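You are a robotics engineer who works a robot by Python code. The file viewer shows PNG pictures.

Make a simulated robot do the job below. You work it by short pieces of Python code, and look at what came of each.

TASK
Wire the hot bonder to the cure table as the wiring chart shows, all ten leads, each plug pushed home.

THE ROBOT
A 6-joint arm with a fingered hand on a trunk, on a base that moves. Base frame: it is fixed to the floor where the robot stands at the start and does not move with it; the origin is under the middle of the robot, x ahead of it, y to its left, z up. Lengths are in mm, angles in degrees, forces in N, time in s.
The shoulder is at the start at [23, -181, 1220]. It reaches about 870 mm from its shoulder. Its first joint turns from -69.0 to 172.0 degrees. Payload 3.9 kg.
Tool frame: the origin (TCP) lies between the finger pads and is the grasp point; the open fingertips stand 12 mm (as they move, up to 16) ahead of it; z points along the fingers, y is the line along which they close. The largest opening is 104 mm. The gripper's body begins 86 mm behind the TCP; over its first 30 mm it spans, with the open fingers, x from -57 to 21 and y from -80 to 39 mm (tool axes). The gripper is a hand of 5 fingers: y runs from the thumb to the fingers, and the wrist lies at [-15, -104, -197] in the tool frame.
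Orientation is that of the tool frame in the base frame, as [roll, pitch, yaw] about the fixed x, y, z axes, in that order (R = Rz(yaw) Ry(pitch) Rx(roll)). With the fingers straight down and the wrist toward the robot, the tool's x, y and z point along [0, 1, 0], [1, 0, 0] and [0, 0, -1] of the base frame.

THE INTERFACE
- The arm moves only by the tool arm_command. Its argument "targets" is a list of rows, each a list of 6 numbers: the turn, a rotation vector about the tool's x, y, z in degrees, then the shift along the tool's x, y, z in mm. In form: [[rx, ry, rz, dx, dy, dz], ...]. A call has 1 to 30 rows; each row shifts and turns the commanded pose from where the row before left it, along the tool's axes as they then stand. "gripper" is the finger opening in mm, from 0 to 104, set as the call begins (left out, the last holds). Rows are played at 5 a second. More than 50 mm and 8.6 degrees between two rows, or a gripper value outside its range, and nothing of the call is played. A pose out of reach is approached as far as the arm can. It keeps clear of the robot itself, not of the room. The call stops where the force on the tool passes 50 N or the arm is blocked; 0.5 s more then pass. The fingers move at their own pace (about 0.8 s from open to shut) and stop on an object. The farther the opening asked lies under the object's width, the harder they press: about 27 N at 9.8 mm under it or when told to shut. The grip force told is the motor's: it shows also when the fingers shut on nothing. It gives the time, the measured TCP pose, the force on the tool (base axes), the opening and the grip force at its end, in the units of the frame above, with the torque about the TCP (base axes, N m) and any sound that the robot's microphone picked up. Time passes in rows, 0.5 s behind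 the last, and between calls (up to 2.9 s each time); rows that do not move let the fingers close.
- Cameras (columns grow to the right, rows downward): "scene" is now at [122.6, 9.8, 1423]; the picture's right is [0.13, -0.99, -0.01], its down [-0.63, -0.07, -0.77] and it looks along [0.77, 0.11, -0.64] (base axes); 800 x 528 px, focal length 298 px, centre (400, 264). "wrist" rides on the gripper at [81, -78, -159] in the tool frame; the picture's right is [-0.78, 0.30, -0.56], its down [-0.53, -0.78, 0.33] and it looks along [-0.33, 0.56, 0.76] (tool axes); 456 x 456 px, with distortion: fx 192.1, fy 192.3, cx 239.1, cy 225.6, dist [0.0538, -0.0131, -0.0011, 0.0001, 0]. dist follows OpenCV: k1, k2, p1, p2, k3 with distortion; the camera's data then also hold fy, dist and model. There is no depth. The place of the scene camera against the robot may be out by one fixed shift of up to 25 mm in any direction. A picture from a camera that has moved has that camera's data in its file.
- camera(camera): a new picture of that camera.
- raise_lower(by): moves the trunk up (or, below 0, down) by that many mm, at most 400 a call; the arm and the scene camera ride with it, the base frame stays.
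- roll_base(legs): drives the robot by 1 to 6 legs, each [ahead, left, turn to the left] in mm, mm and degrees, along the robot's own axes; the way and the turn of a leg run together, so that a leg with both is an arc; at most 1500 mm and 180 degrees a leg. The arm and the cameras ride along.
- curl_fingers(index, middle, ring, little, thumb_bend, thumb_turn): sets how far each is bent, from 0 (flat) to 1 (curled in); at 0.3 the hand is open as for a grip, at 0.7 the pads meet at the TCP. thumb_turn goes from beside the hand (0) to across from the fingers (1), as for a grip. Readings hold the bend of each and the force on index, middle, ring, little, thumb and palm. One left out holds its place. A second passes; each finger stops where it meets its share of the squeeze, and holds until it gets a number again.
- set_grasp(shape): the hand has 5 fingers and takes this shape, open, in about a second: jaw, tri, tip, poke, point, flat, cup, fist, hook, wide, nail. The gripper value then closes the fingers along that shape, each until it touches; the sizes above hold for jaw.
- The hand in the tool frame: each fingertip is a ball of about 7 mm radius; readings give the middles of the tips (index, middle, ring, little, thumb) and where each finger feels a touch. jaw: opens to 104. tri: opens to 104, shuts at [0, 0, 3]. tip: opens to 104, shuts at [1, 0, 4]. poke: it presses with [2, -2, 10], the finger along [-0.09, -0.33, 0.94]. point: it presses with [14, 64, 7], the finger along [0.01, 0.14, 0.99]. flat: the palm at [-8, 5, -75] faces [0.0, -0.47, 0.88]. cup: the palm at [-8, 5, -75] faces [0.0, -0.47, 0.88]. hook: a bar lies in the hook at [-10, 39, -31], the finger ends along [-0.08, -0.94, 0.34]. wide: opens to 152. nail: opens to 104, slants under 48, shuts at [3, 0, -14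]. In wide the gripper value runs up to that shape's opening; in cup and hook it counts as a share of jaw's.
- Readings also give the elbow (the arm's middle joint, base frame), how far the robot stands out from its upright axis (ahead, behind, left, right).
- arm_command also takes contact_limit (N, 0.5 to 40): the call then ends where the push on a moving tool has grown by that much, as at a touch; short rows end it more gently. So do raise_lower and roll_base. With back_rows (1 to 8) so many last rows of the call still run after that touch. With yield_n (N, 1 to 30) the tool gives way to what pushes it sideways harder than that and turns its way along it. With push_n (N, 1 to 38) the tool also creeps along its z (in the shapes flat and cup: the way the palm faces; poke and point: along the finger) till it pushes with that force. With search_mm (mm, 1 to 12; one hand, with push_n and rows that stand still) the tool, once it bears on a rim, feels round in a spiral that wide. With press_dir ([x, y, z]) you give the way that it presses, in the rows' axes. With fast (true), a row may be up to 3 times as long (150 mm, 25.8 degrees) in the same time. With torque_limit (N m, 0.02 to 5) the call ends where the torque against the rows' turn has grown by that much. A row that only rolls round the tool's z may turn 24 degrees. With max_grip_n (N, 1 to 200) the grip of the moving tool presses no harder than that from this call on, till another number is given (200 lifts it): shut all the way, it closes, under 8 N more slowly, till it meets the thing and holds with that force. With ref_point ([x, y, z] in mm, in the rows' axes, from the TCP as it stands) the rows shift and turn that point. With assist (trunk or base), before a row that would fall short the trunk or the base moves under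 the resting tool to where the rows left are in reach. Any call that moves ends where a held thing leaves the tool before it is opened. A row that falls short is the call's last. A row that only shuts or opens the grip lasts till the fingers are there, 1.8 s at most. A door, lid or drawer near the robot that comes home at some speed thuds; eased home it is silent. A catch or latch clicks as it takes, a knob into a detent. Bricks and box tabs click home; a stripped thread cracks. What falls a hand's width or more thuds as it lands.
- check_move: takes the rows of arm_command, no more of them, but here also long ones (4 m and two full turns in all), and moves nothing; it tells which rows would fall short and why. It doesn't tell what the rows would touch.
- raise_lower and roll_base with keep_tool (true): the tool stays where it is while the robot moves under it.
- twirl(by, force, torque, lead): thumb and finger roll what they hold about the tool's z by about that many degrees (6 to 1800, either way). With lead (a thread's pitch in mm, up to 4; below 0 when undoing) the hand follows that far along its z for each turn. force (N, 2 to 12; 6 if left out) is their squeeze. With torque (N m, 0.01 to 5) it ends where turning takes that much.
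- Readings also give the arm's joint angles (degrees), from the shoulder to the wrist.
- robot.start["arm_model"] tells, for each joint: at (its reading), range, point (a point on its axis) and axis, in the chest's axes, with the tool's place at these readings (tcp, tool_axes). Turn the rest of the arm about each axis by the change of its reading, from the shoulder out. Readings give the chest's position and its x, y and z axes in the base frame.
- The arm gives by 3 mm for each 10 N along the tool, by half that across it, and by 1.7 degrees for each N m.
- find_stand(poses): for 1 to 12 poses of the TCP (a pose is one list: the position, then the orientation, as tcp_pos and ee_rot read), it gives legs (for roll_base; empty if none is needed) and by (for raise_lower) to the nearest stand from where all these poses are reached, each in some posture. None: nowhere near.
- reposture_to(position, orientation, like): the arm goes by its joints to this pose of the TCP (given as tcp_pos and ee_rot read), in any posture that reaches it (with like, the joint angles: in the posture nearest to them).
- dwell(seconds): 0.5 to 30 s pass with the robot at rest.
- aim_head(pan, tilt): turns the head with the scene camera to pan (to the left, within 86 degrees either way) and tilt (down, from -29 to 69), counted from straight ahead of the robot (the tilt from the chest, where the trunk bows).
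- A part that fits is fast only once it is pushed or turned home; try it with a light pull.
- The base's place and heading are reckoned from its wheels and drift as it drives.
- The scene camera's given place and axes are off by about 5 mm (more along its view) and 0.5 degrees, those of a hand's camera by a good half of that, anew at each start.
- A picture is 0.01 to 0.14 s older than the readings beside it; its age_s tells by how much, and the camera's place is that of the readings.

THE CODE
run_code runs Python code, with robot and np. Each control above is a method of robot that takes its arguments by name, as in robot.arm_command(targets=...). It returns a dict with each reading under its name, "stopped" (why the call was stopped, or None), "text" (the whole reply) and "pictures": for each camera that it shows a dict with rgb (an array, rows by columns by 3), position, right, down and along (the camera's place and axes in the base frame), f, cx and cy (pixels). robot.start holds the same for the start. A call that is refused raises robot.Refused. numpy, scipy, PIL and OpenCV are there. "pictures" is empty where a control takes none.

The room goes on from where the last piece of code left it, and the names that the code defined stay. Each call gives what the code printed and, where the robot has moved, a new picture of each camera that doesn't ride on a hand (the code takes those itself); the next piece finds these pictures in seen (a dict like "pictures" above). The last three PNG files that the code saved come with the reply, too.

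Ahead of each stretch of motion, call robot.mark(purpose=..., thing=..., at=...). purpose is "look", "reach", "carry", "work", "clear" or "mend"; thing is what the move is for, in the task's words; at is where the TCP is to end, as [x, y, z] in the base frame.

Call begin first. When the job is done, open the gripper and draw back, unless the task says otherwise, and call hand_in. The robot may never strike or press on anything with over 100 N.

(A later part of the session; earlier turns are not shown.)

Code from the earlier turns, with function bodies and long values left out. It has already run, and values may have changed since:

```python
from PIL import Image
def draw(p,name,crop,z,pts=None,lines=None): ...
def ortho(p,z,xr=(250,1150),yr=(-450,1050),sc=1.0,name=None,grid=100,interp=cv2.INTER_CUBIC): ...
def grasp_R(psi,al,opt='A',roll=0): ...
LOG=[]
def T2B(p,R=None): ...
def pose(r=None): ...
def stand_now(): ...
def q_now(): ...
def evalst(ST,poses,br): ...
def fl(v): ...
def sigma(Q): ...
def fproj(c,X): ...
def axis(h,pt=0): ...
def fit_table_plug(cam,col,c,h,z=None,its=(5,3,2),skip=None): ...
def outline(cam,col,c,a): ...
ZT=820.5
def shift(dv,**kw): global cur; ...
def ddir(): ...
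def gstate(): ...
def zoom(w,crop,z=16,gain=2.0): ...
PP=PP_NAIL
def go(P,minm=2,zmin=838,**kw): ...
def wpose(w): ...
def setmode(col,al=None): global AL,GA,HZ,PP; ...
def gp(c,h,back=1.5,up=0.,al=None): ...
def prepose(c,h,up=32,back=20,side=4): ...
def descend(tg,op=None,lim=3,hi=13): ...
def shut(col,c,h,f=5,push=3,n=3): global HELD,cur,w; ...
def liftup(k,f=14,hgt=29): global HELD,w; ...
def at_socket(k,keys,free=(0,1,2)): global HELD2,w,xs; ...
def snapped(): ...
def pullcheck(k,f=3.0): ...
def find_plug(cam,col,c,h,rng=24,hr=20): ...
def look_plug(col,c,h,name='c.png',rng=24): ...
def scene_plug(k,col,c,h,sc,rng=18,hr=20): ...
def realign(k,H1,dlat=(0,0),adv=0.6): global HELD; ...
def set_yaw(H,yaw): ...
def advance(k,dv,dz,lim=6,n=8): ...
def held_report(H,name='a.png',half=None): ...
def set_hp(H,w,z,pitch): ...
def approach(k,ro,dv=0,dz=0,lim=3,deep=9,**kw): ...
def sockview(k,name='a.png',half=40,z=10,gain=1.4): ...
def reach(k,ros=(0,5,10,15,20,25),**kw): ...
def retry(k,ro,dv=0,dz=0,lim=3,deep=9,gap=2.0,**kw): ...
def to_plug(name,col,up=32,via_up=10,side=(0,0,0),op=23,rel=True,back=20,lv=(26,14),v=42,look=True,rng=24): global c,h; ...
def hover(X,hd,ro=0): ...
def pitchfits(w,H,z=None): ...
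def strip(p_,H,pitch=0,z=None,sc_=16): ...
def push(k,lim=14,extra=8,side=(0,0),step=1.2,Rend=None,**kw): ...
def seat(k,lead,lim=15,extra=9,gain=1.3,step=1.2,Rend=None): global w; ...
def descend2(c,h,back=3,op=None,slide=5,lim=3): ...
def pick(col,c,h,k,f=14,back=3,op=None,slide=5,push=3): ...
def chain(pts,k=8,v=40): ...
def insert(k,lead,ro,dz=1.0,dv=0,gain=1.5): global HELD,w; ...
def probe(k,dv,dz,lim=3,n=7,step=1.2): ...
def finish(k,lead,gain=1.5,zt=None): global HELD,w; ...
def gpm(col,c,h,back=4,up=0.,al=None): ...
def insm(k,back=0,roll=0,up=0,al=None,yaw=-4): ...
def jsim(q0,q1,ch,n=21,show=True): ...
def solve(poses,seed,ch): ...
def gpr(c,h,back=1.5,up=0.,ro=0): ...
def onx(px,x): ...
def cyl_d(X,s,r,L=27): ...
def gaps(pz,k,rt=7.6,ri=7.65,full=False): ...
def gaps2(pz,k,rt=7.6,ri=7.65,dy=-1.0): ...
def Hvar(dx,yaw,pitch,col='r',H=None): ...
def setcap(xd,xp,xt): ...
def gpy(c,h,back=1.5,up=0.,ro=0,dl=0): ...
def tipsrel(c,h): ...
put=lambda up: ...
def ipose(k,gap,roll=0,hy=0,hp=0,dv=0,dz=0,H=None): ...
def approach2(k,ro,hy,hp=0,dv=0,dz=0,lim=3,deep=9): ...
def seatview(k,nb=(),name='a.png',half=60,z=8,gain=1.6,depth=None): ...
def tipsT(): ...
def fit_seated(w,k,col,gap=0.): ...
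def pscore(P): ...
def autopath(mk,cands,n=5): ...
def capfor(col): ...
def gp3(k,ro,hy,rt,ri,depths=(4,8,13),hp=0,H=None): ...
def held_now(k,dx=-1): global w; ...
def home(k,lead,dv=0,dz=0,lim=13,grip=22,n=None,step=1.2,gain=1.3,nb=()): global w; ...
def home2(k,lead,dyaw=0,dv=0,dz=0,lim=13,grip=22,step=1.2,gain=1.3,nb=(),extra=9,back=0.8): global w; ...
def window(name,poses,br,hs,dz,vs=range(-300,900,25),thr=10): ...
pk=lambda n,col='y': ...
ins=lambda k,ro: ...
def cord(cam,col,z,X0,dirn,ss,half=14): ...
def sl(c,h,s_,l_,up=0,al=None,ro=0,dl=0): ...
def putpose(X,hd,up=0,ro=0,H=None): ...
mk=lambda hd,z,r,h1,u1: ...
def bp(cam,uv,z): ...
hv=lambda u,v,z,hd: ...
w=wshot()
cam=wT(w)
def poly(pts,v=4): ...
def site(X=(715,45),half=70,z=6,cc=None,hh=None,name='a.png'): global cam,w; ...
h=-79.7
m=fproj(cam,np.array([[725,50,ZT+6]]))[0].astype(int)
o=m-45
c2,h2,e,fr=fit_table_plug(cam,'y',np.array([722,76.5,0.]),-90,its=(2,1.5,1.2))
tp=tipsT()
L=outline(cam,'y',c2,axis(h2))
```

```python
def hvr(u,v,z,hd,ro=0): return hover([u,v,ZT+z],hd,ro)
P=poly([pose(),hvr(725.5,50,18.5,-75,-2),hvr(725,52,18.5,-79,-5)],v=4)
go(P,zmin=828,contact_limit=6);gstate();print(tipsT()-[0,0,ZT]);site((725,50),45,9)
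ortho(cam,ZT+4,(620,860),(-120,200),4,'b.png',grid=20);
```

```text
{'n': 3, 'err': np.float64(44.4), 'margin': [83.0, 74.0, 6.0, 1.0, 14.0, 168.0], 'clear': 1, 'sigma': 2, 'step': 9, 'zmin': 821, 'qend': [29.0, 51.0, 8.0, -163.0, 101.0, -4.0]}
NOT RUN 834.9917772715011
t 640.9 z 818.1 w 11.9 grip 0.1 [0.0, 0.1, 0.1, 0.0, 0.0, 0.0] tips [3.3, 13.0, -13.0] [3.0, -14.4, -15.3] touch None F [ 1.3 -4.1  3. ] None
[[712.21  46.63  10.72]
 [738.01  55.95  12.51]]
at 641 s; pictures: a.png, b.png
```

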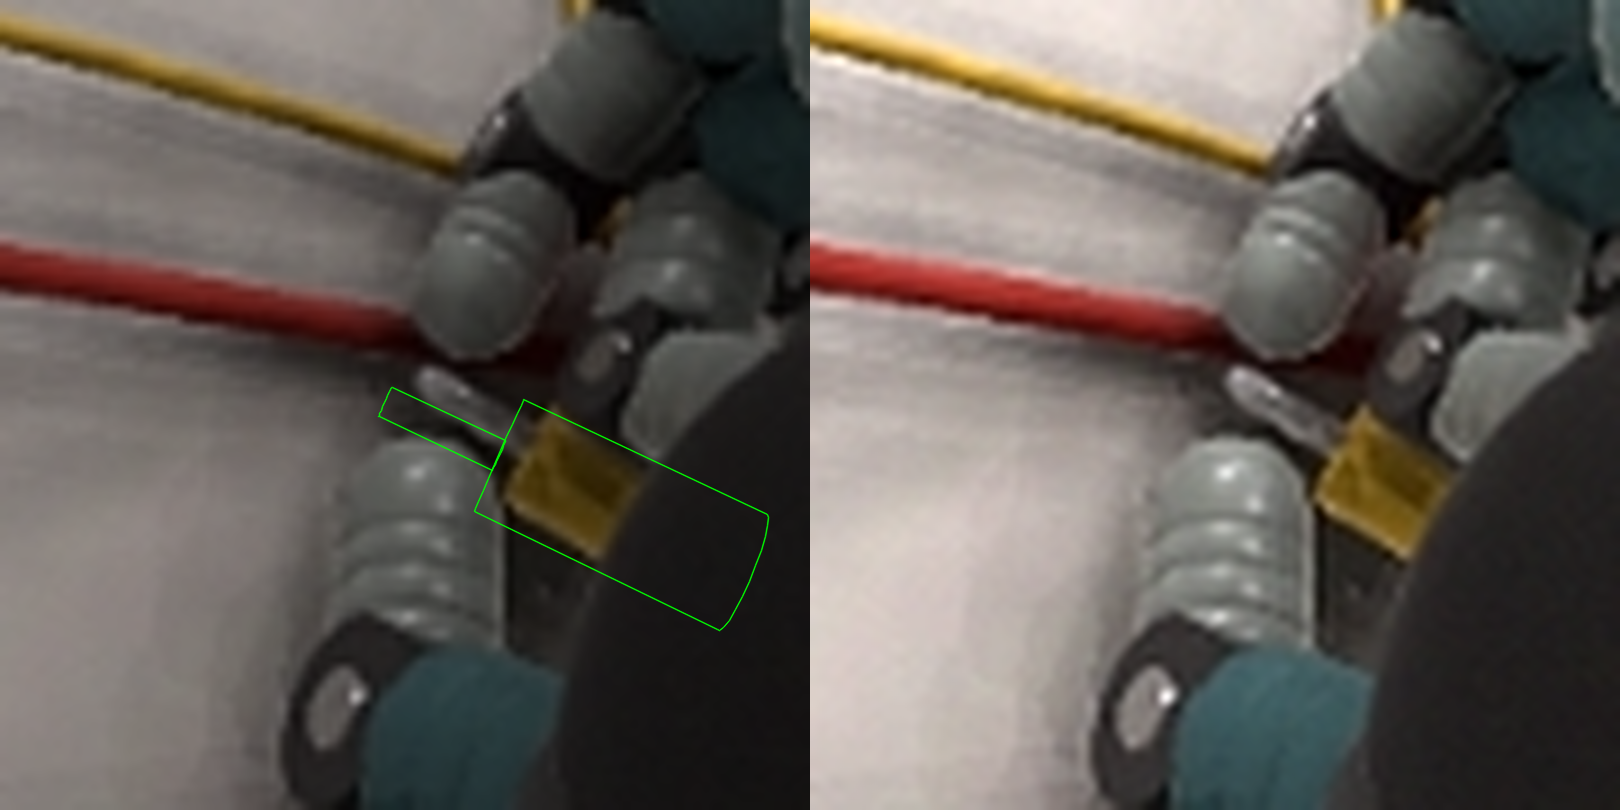

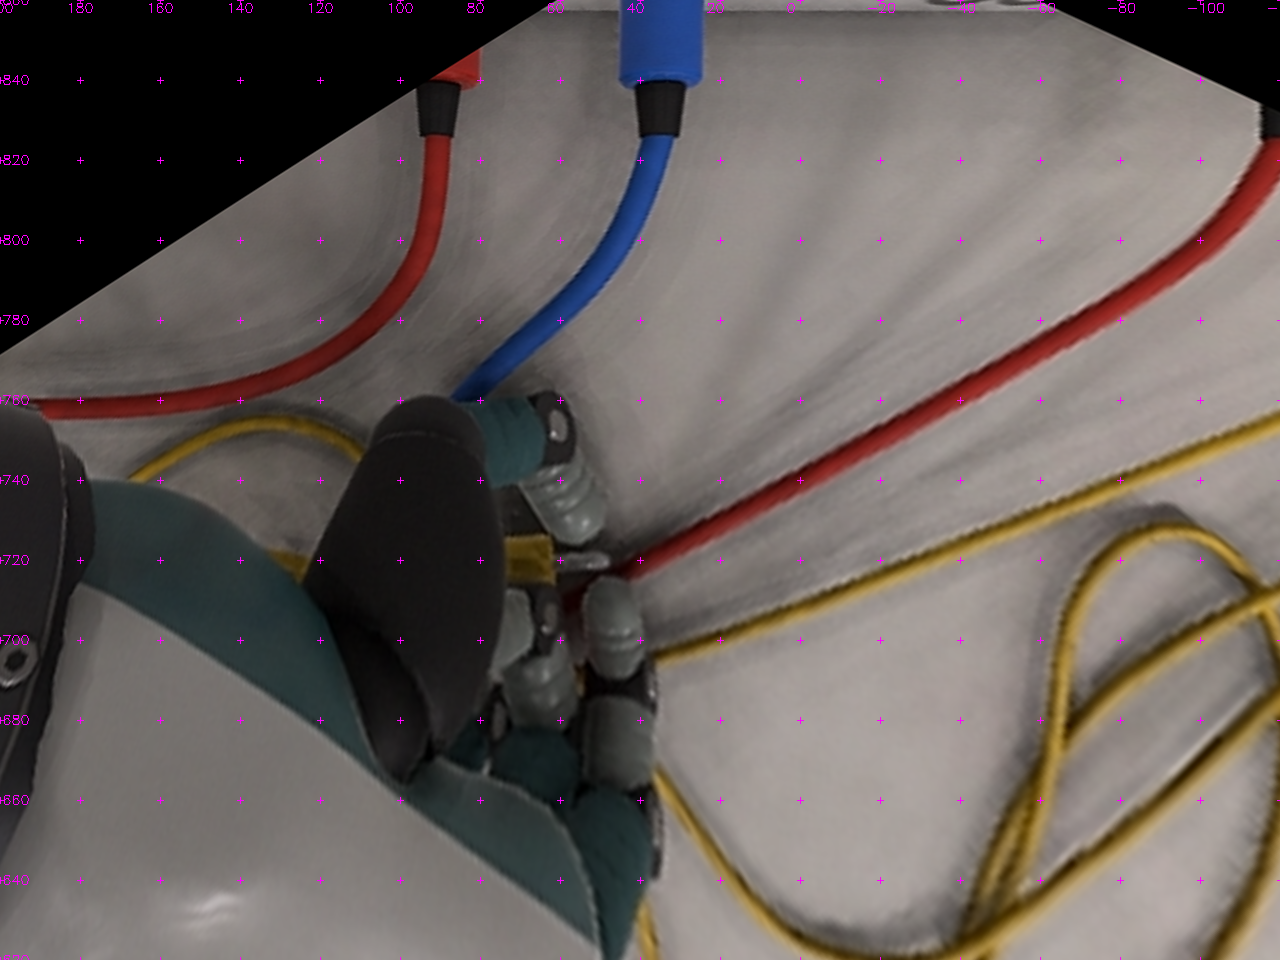

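```python
s0=stand_now();print(s0,q_now().round())
for al in (20,28,34):
  for ro in (0,-4,-8):
    row=[]
    for hd in (-66,-72,-77):
        R=grasp_R(hd,al,'A',ro);M,QQ,CL=evalst([s0],[(np.array([724,52,ZT+9])-R@PP,R)],'P-');row.append(f'h{hd}: {M[0,0]:.0f}/{sigma(QQ[0])[0]:.0f}/{CL[0,0]:.0f}')
    print(al,ro,' | '.join(row))
```

```text
(np.float64(122.7096179480162), np.float64(299.51373025276024), np.float64(56.547969626197215), 119.59999999999991) [  12.   53.   30. -150.  101.    3.]
20 0 h-66: 14/39/22 | h-72: 6/30/13 | h-77: -3/18/3
20 -4 h-66: 5/28/11 | h-72: -13/2/-1 | h-77: -99/0/22
20 -8 h-66: -99/0/22 | h-72: -99/0/22 | h-77: -99/0/22
28 0 h-66: 13/42/19 | h-72: 8/31/11 | h-77: -3/16/4
28 -4 h-66: 6/31/9 | h-72: -9/6/0 | h-77: -99/0/22
28 -8 h-66: -8/6/0 | h-72: -99/0/22 | h-77: -99/0/22
34 0 h-66: 7/43/14 | h-72: 5/29/6 | h-77: -9/6/1
34 -4 h-66: 0/31/5 | h-72: -99/0/22 | h-77: -99/0/22
34 -8 h-66: -11/6/-3 | h-72: -99/0/22 | h-77: -99/0/22
at 641 s; pictures: none, as the robot has not moved
```

```python
shift([[0.5,-0.5,3.5],[0.5,0.5,3.5],[0,2,0.5]],contact_limit=7);gstate();print(tipsT()-[0,0,ZT]);site((725,50),45,9)
ortho(cam,ZT+4,(620,860),(-120,200),4,'b.png',grid=20);
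```

```text
t 643.2 z 823.1 w 12.8 grip 0.0 [0.1, 0.0, 0.0, 0.0, 0.1, 0.0] tips [3.0, 13.0, -14.1] [2.7, -13.1, -16.4] touch None F [-0.5 -0.7  0.4] None
[[713.08  50.31  16.45]
 [737.64  59.25  18.34]]
at 643 s; pictures: scene, a.png, b.png
```

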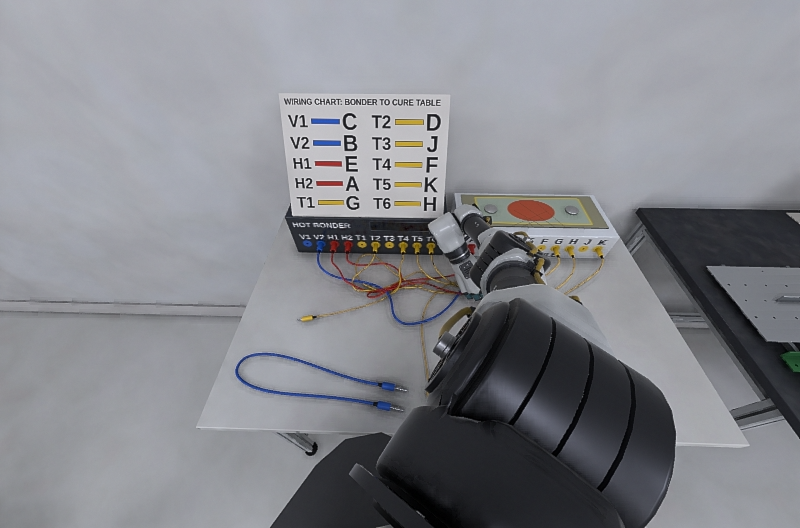

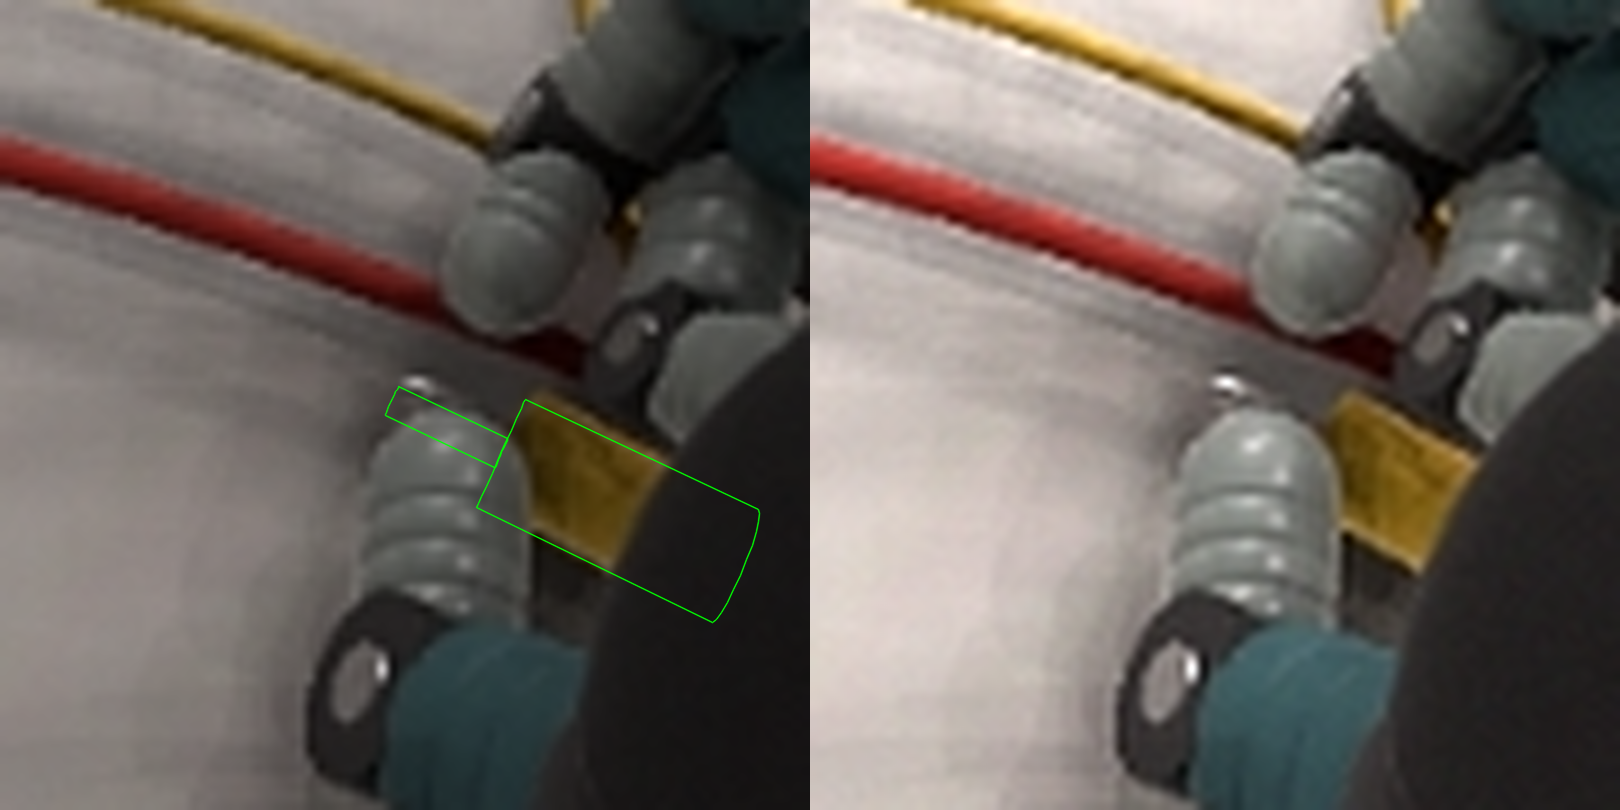

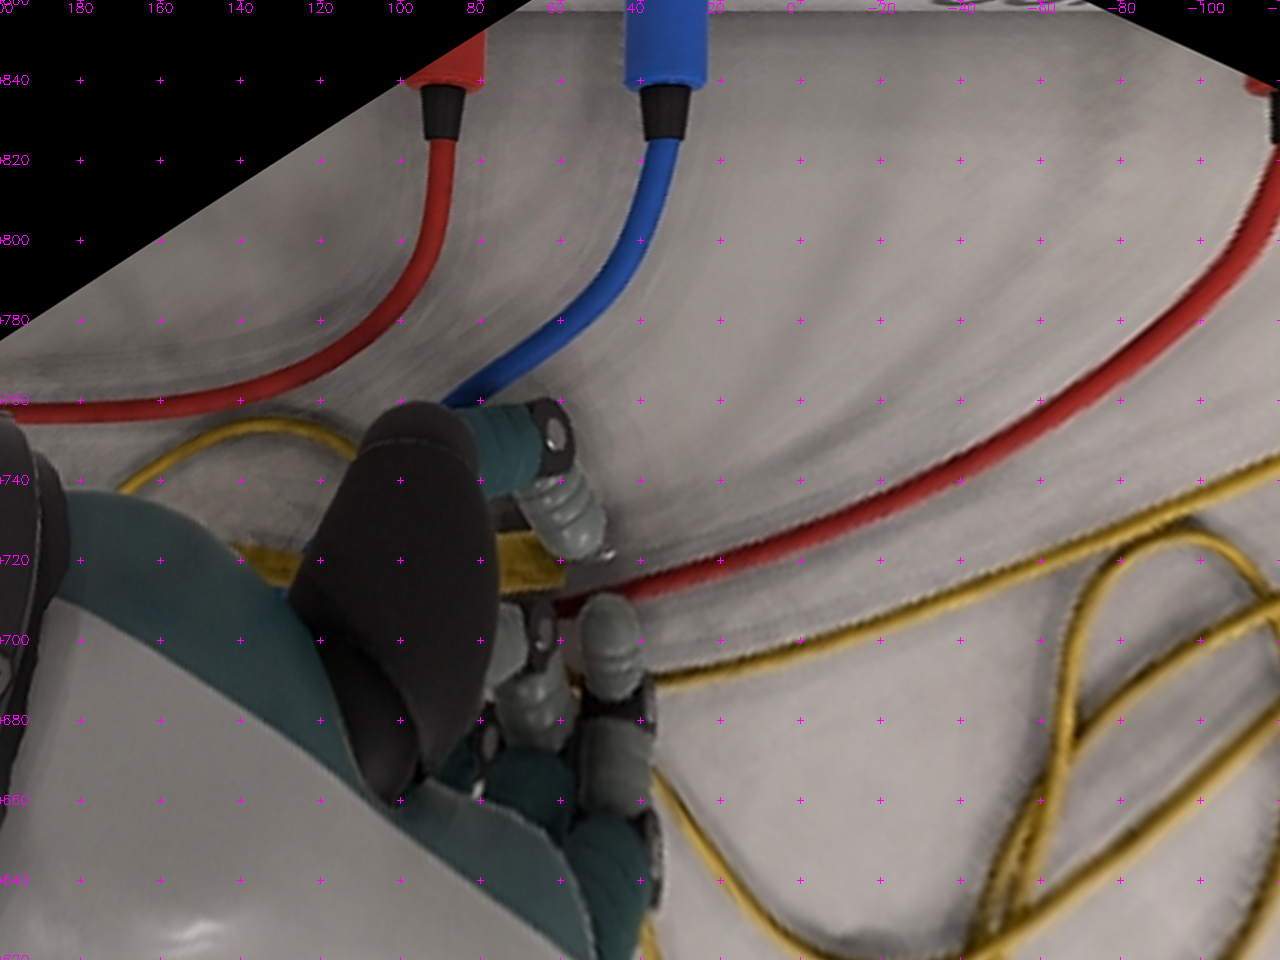

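```python
h=-83.;c=np.r_[np.array([721.3,60])-13.5*axis(h)[:2],ZT+6.3]
shift([[-1,3.5,0.7],[-1,3.5,0.3],[-0.8,3.2,-0.5],[0,0,-2],[0,0,-1.5],[0,0,-1.3],[0,0,-1.2],[0,0,-1.2],[0,0,-1.2]],contact_limit=4,gripper=17);gstate();print(tipsT()-[0,0,ZT]);site((722,62),45,9)
```

```text
t 645.5 z 816.7 w 19.5 grip 0.0 [0.1, 0.1, 0.1, 0.0, 0.0, 0.0] tips [2.7, 16.2, -13.5] [2.0, -16.8, -16.1] touch None F [-0.1 -1.6  3. ] None
[[707.21  58.09   9.41]
 [738.2   69.6   11.33]]
at 646 s; pictures: scene, a.png
```

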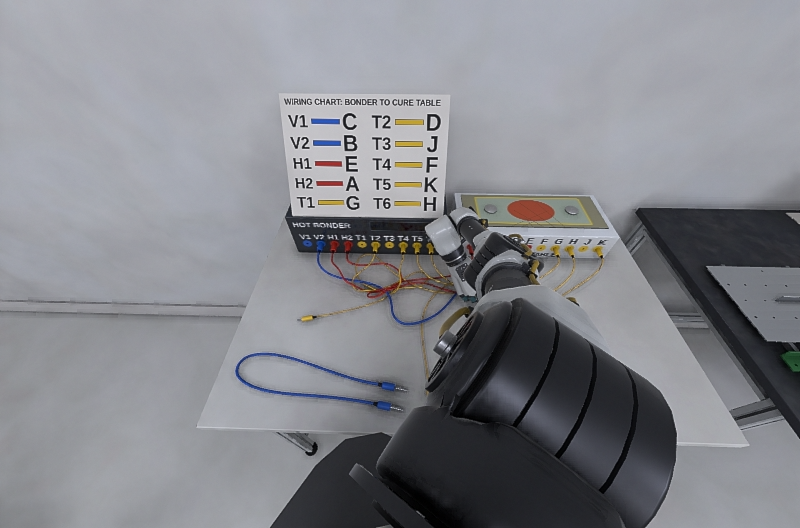

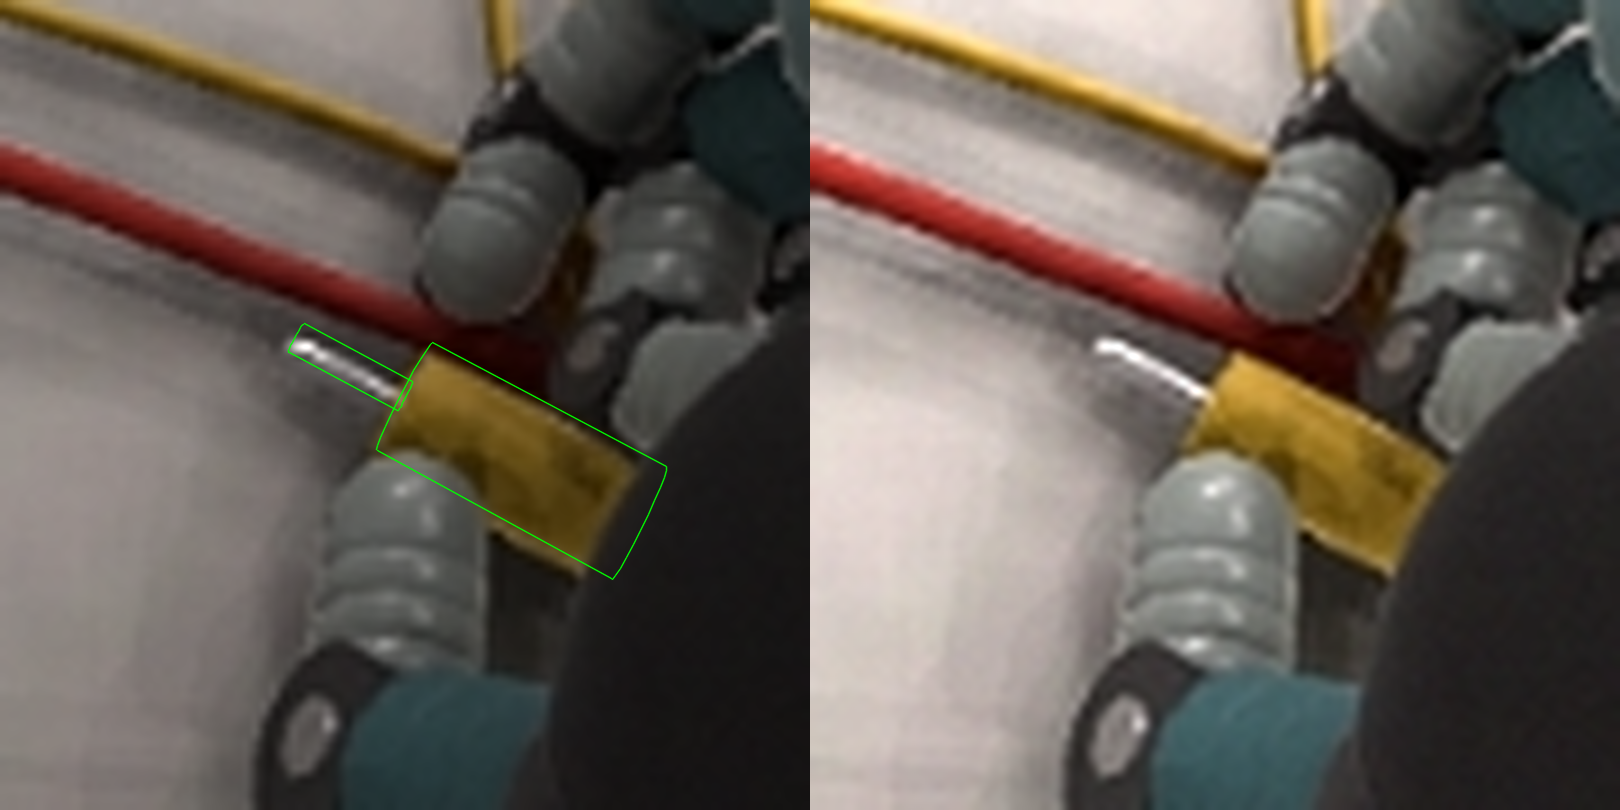

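```python
shift([[-0.5,3.2,0.2]],contact_limit=6)
cur=robot.arm_command(targets=[[0]*6]*3,gripper=0,push_n=3,press_dir=ddir(),max_grip_n=6);LOG.append(cur['text']);gstate();print(tipsT()-[0,0,ZT]);site((722,62),45,9)
```

```text
t 648.8 z 819.7 w 6.9 grip 6.4 [7.9, 0.1, 0.1, 0.1, 6.8, 0.0] tips [3.5, 7.2, -16.3] [3.7, -13.7, -14.3] touch [[-0.1, 1.9, -11.5], None, None, None, [-0.3, -8.4, -5.5]] F [ 0.4 -1.2  5.1] None
[[714.26  64.43  15.22]
 [734.56  69.54  13.58]]
at 649 s; pictures: scene, a.png
```

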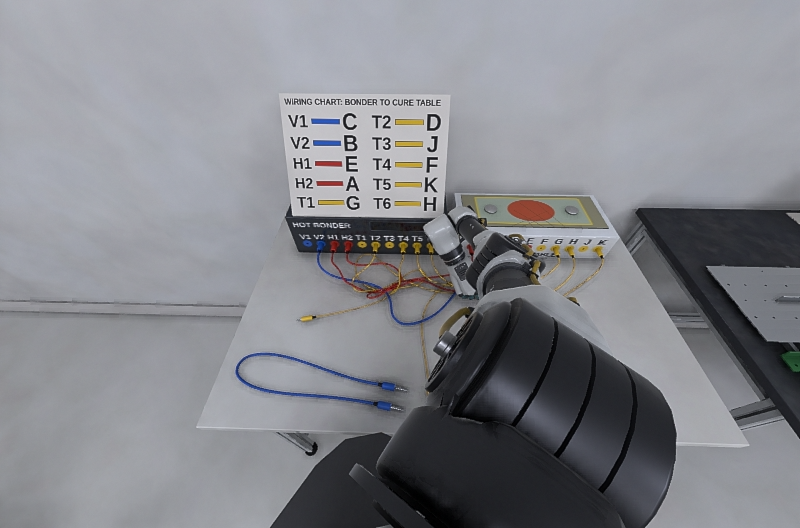

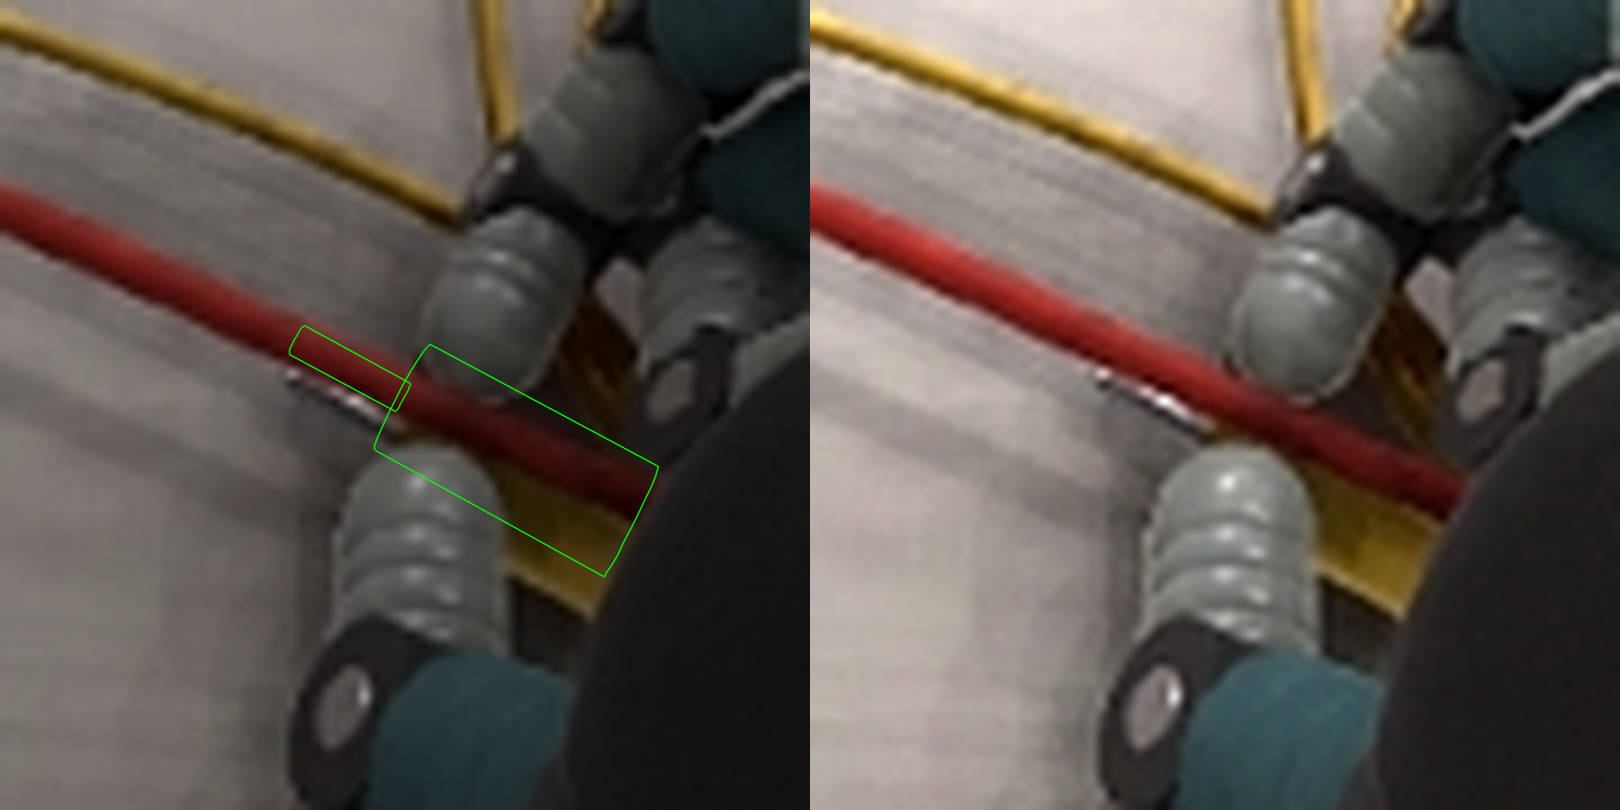

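```python
robot.mark(purpose='mend',thing='other plug of the T4 lead',at=fl(T2B(pose()[0]+[1,0,-6])))
shift([[0,0,0.5],[0.7,0,0],[0.5,0,0]],gripper=20);gstate();print(tipsT()-[0,0,ZT]);c=c+[3.3,0.4,0];site((722,62),45,9)
```

```text
t 650.5 z 819.3 w 21.3 grip 0.0 [0.0, 0.0, 0.0, 0.1, 0.1, 0.1] tips [2.8, 18.3, -13.8] [2.3, -18.1, -15.1] touch None F [-0.3 -0.7  0.3] None
[[704.41  59.97  12.3 ]
 [738.88  71.71  13.21]]
at 650 s; pictures: scene, a.png
```

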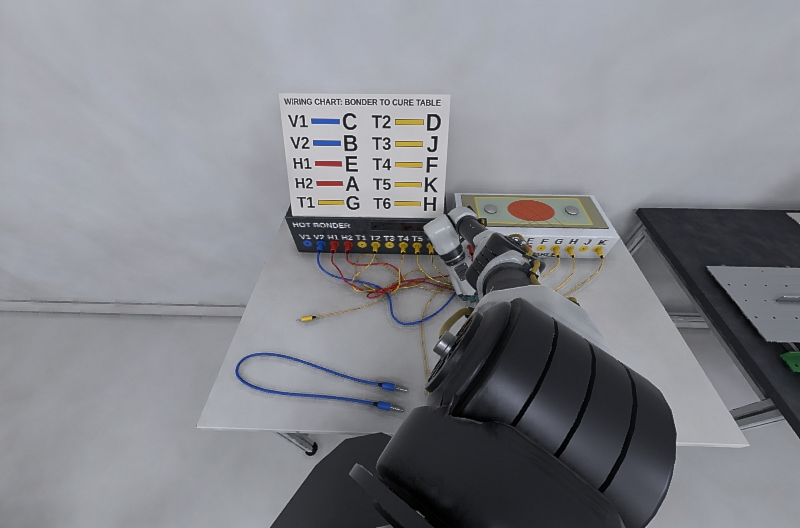

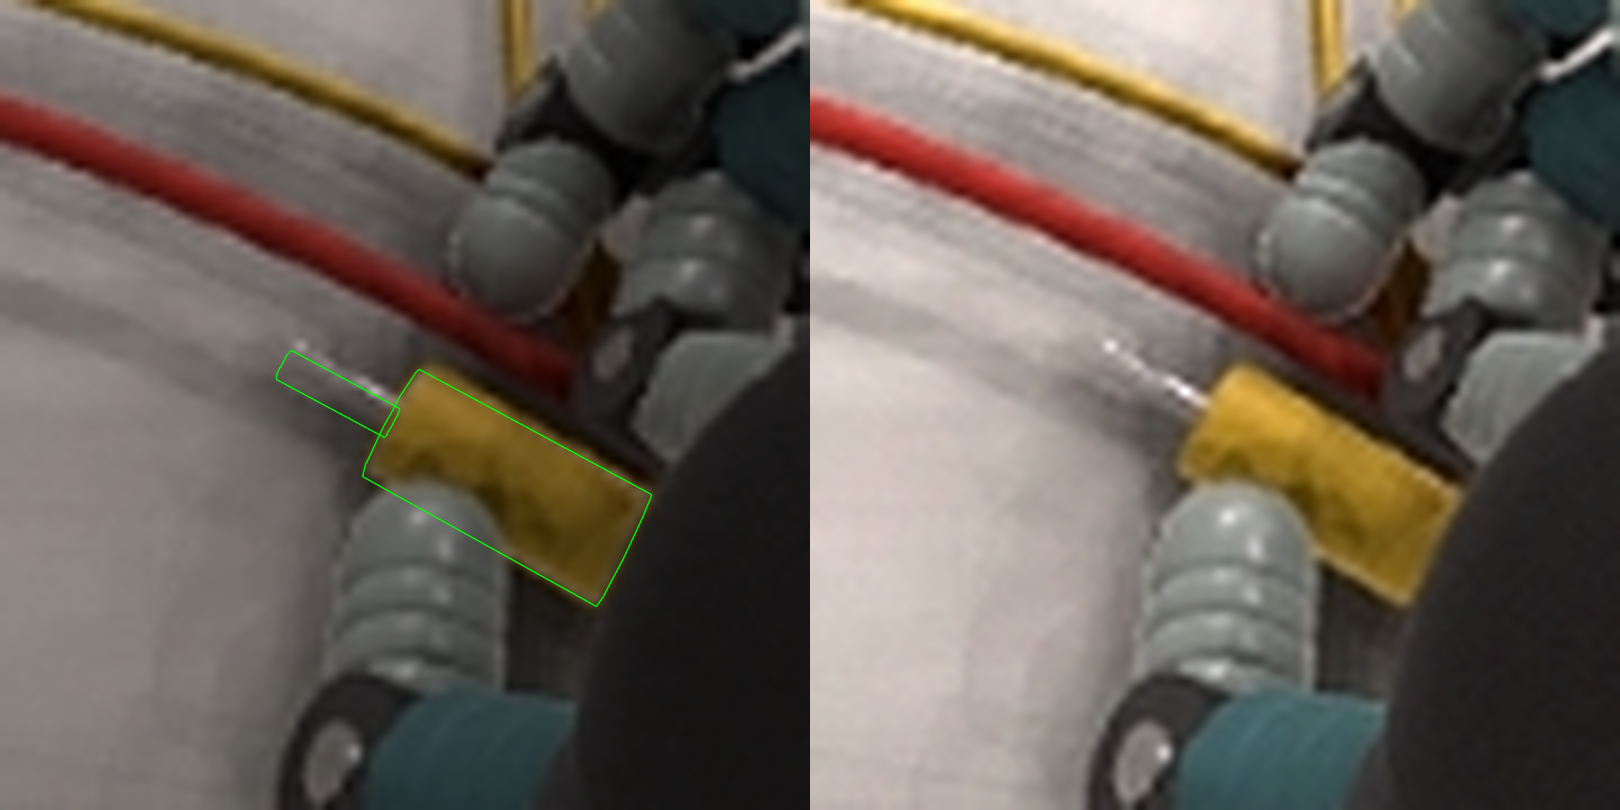

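```python
shift([[0,0,5],[0,0,5],[0.5,0,4]],contact_limit=6)
shift([[1.5,0.3,-0.5],[1,0.2,-1.5]],gripper=13);gstate();print(tipsT()-[0,0,ZT]);site((722,62),45,9)
c2,h2,e,fr=fit_table_plug(cam,'y',c,h,its=(2.5,1.5,1.2));print(c2,h2,e,fr)
ortho(cam,ZT+4,(620,860),(-120,200),4,'b.png',grid=20);
```

```text
t 652.4 z 830.8 w 15.7 grip 3.0 [0.0, 0.0, 0.0, 0.1, 0.0, 0.0] tips [2.5, 12.5, -13.7] [3.0, -13.4, -15.6] touch None F [-1.2 -0.1 -0.6] None
[[713.39  62.81  23.58]
 [738.06  70.73  25.45]]
[722.72  75.91 826.8 ] -86.272885602989 0.23424914386535534 0.4146341463414634
at 652 s; pictures: scene, a.png, b.png
```

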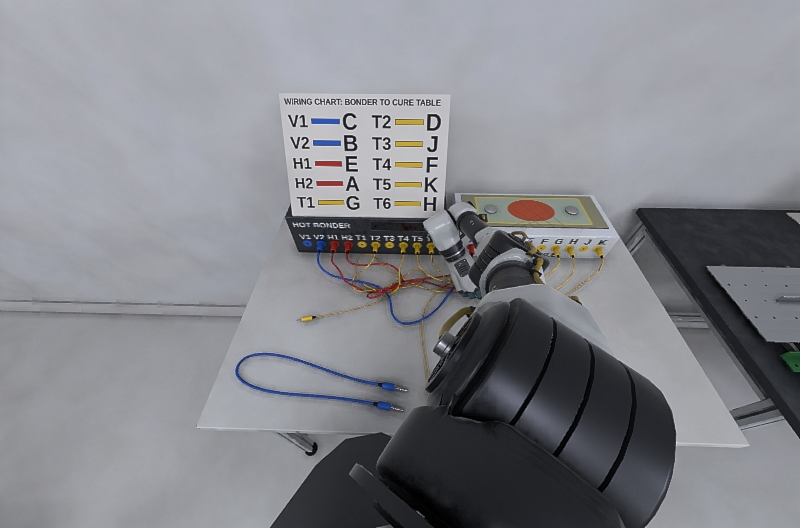

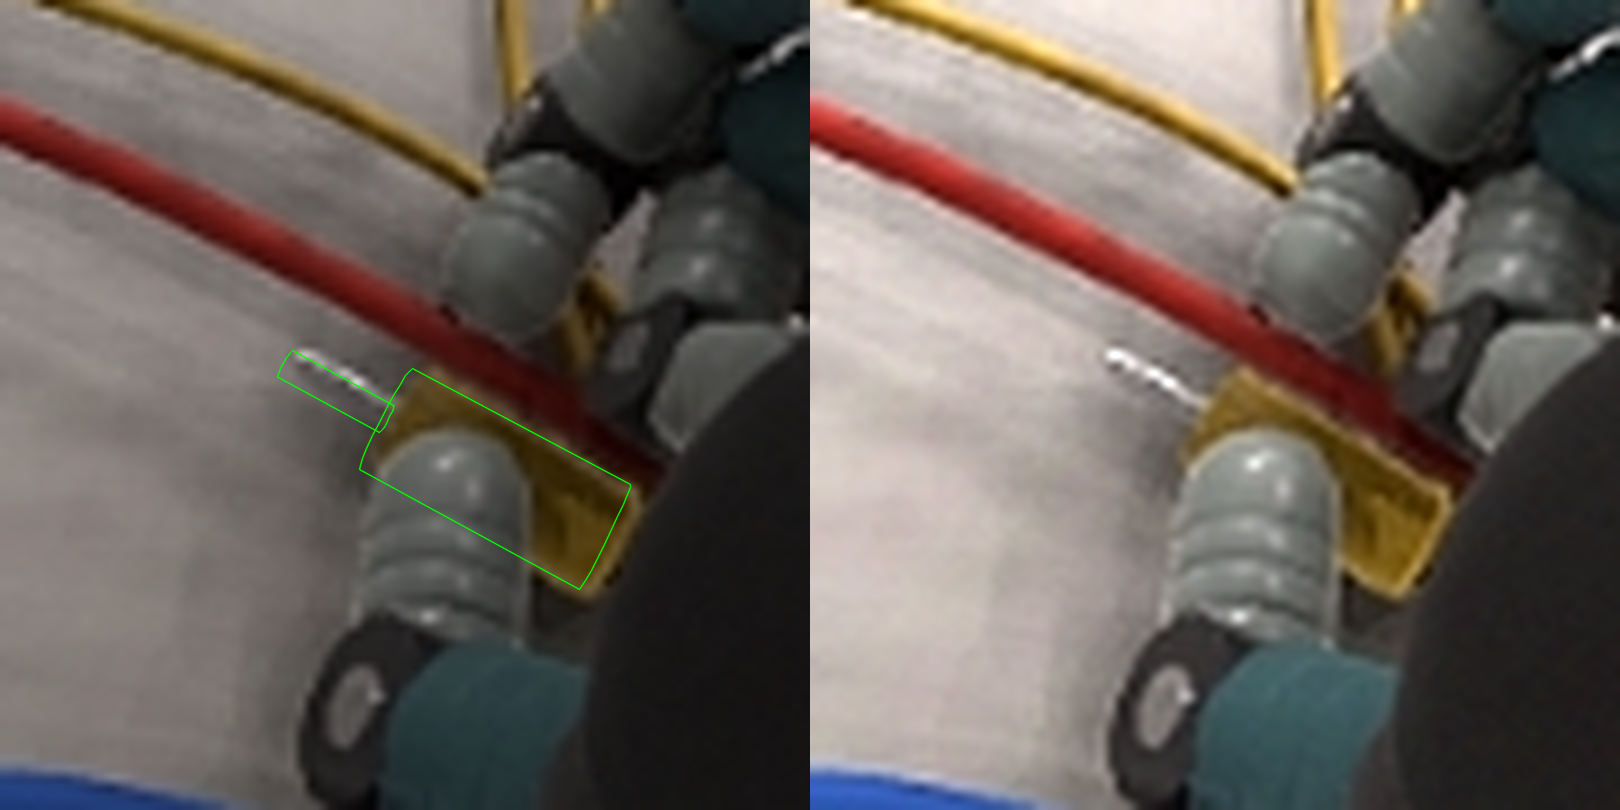

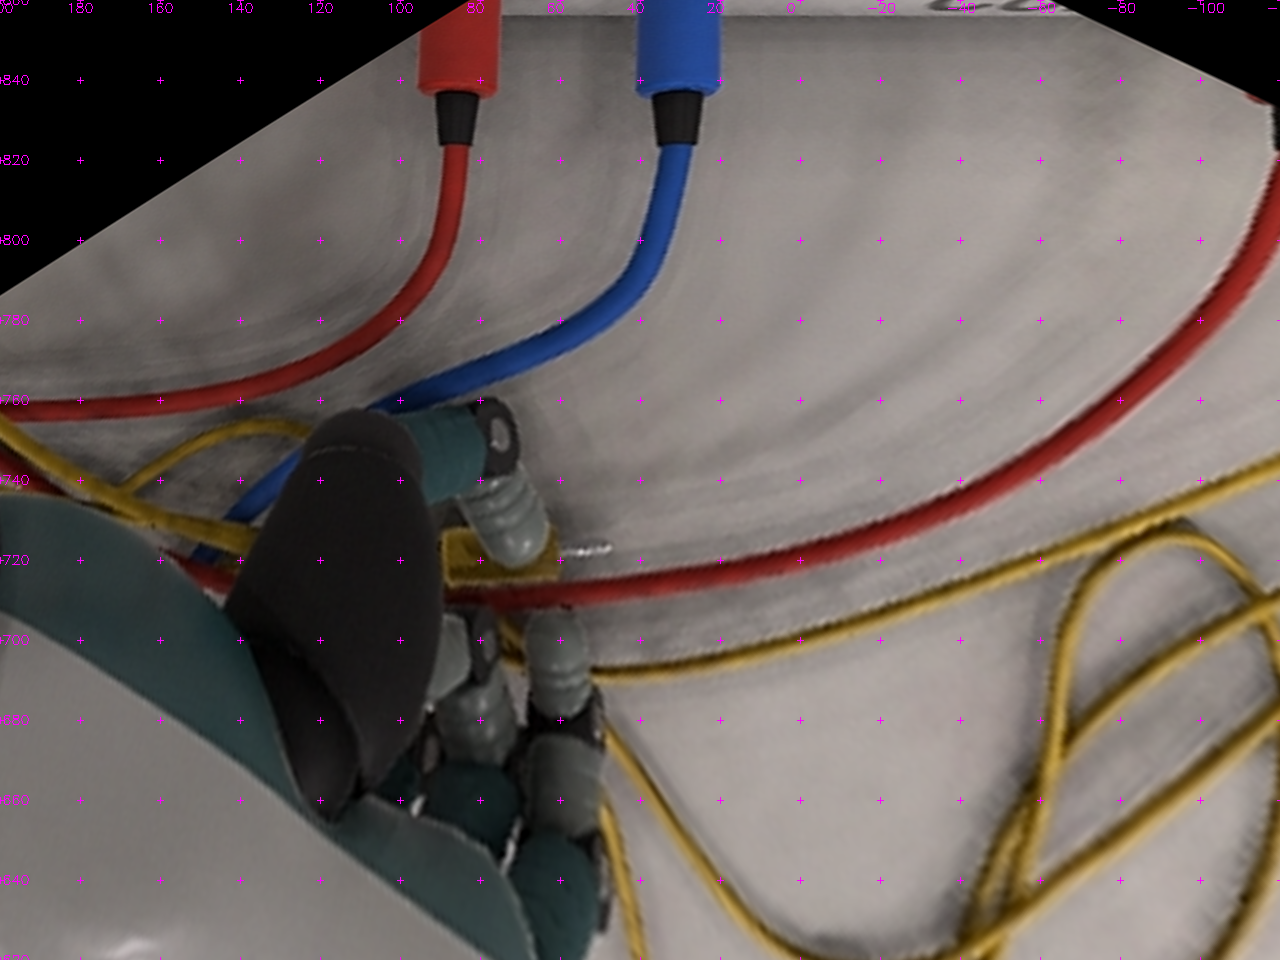

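```python
c,h=c2,h2
shift([[-2,0.5,0.5],[-1.7,0.5,0]],gripper=22)
shift([[0,0,-4],[0,0,-4],[0,0,-3],[0,0,-2],[0,0,-1.5],[0,0,-1.5],[0,0,-1.3],[0,0,-1.3],[0,0,-1.3]],contact_limit=4);gstate();print(tipsT()-[0,0,ZT]);site((722,62),45,9)
```

```text
t 655.4 z 817.6 w 21.5 grip 0.1 [0.1, 0.0, 0.0, 0.1, 0.1, 0.0] tips [2.7, 18.4, -14.3] [1.6, -19.2, -14.3] touch None F [-0.7 -1.1  3.9] stopped in row 8: the force on the tool changed by as much as was asked; the commanded pose now lies on the row's line, as far along as the tool got
[[704.73  62.78  11.04]
 [740.44  74.58  10.47]]
at 655 s; pictures: scene, a.png
```

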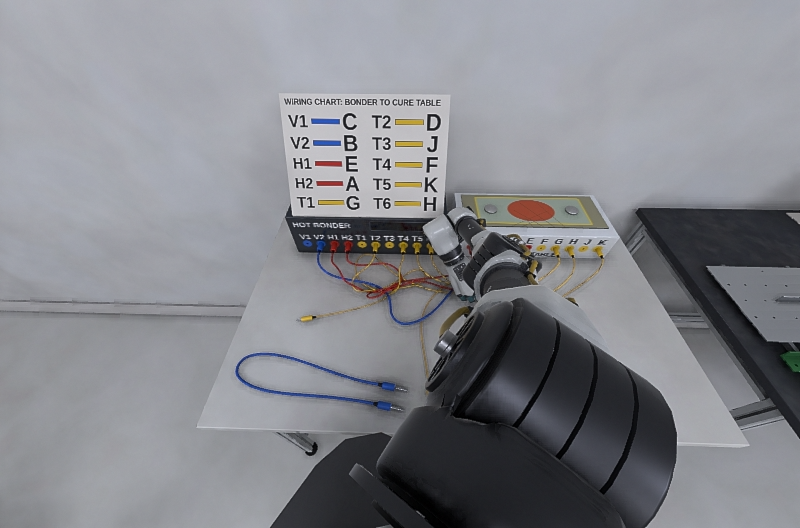

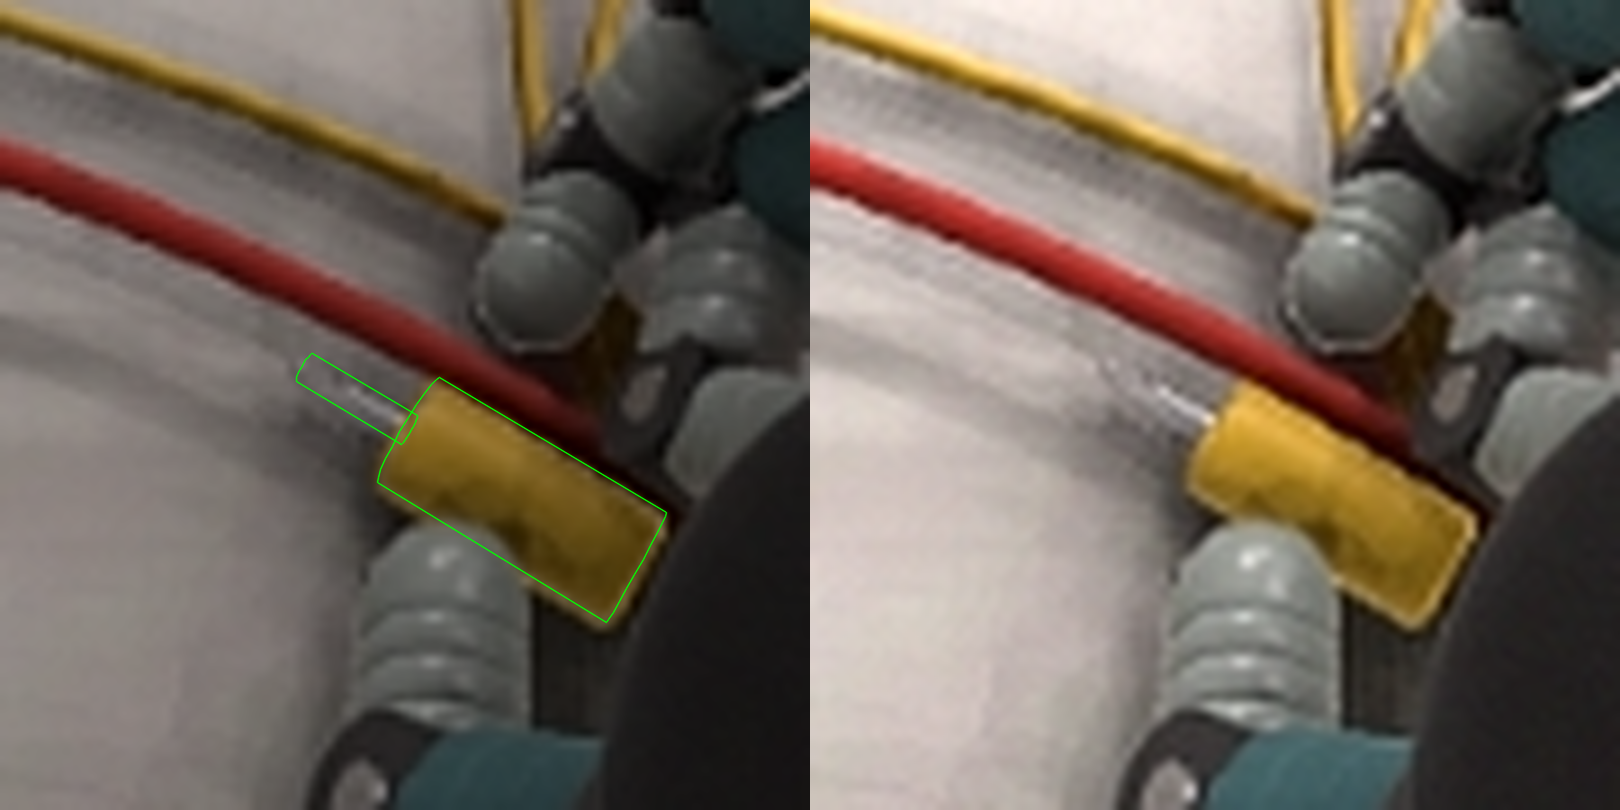

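```python
robot.mark(purpose='work',thing='draw the T4 lead plug out from under the cords',at=fl(T2B(hv(765,15,12,-48)[0])))
cur=robot.arm_command(targets=[[0]*6]*3,gripper=0,push_n=5,press_dir=ddir(),max_grip_n=5);LOG.append(cur['text']);gstate();print(tipsT()-[0,0,ZT]);site((722,62),45,9)
```

```text
t 657.5 z 818.9 w 4.5 grip 5.2 [9.3, 0.1, 0.0, 0.0, 10.0, 0.1] tips [3.5, 7.8, -12.2] [2.5, -14.0, -13.6] touch [[5.1, 3.1, -7.0], None, None, None, [-0.2, -8.9, -7.7]] F [0.1 1.5 5.1] None
[[717.25  63.83  10.8 ]
 [737.69  71.57  11.6 ]]
at 658 s; pictures: scene, a.png
```

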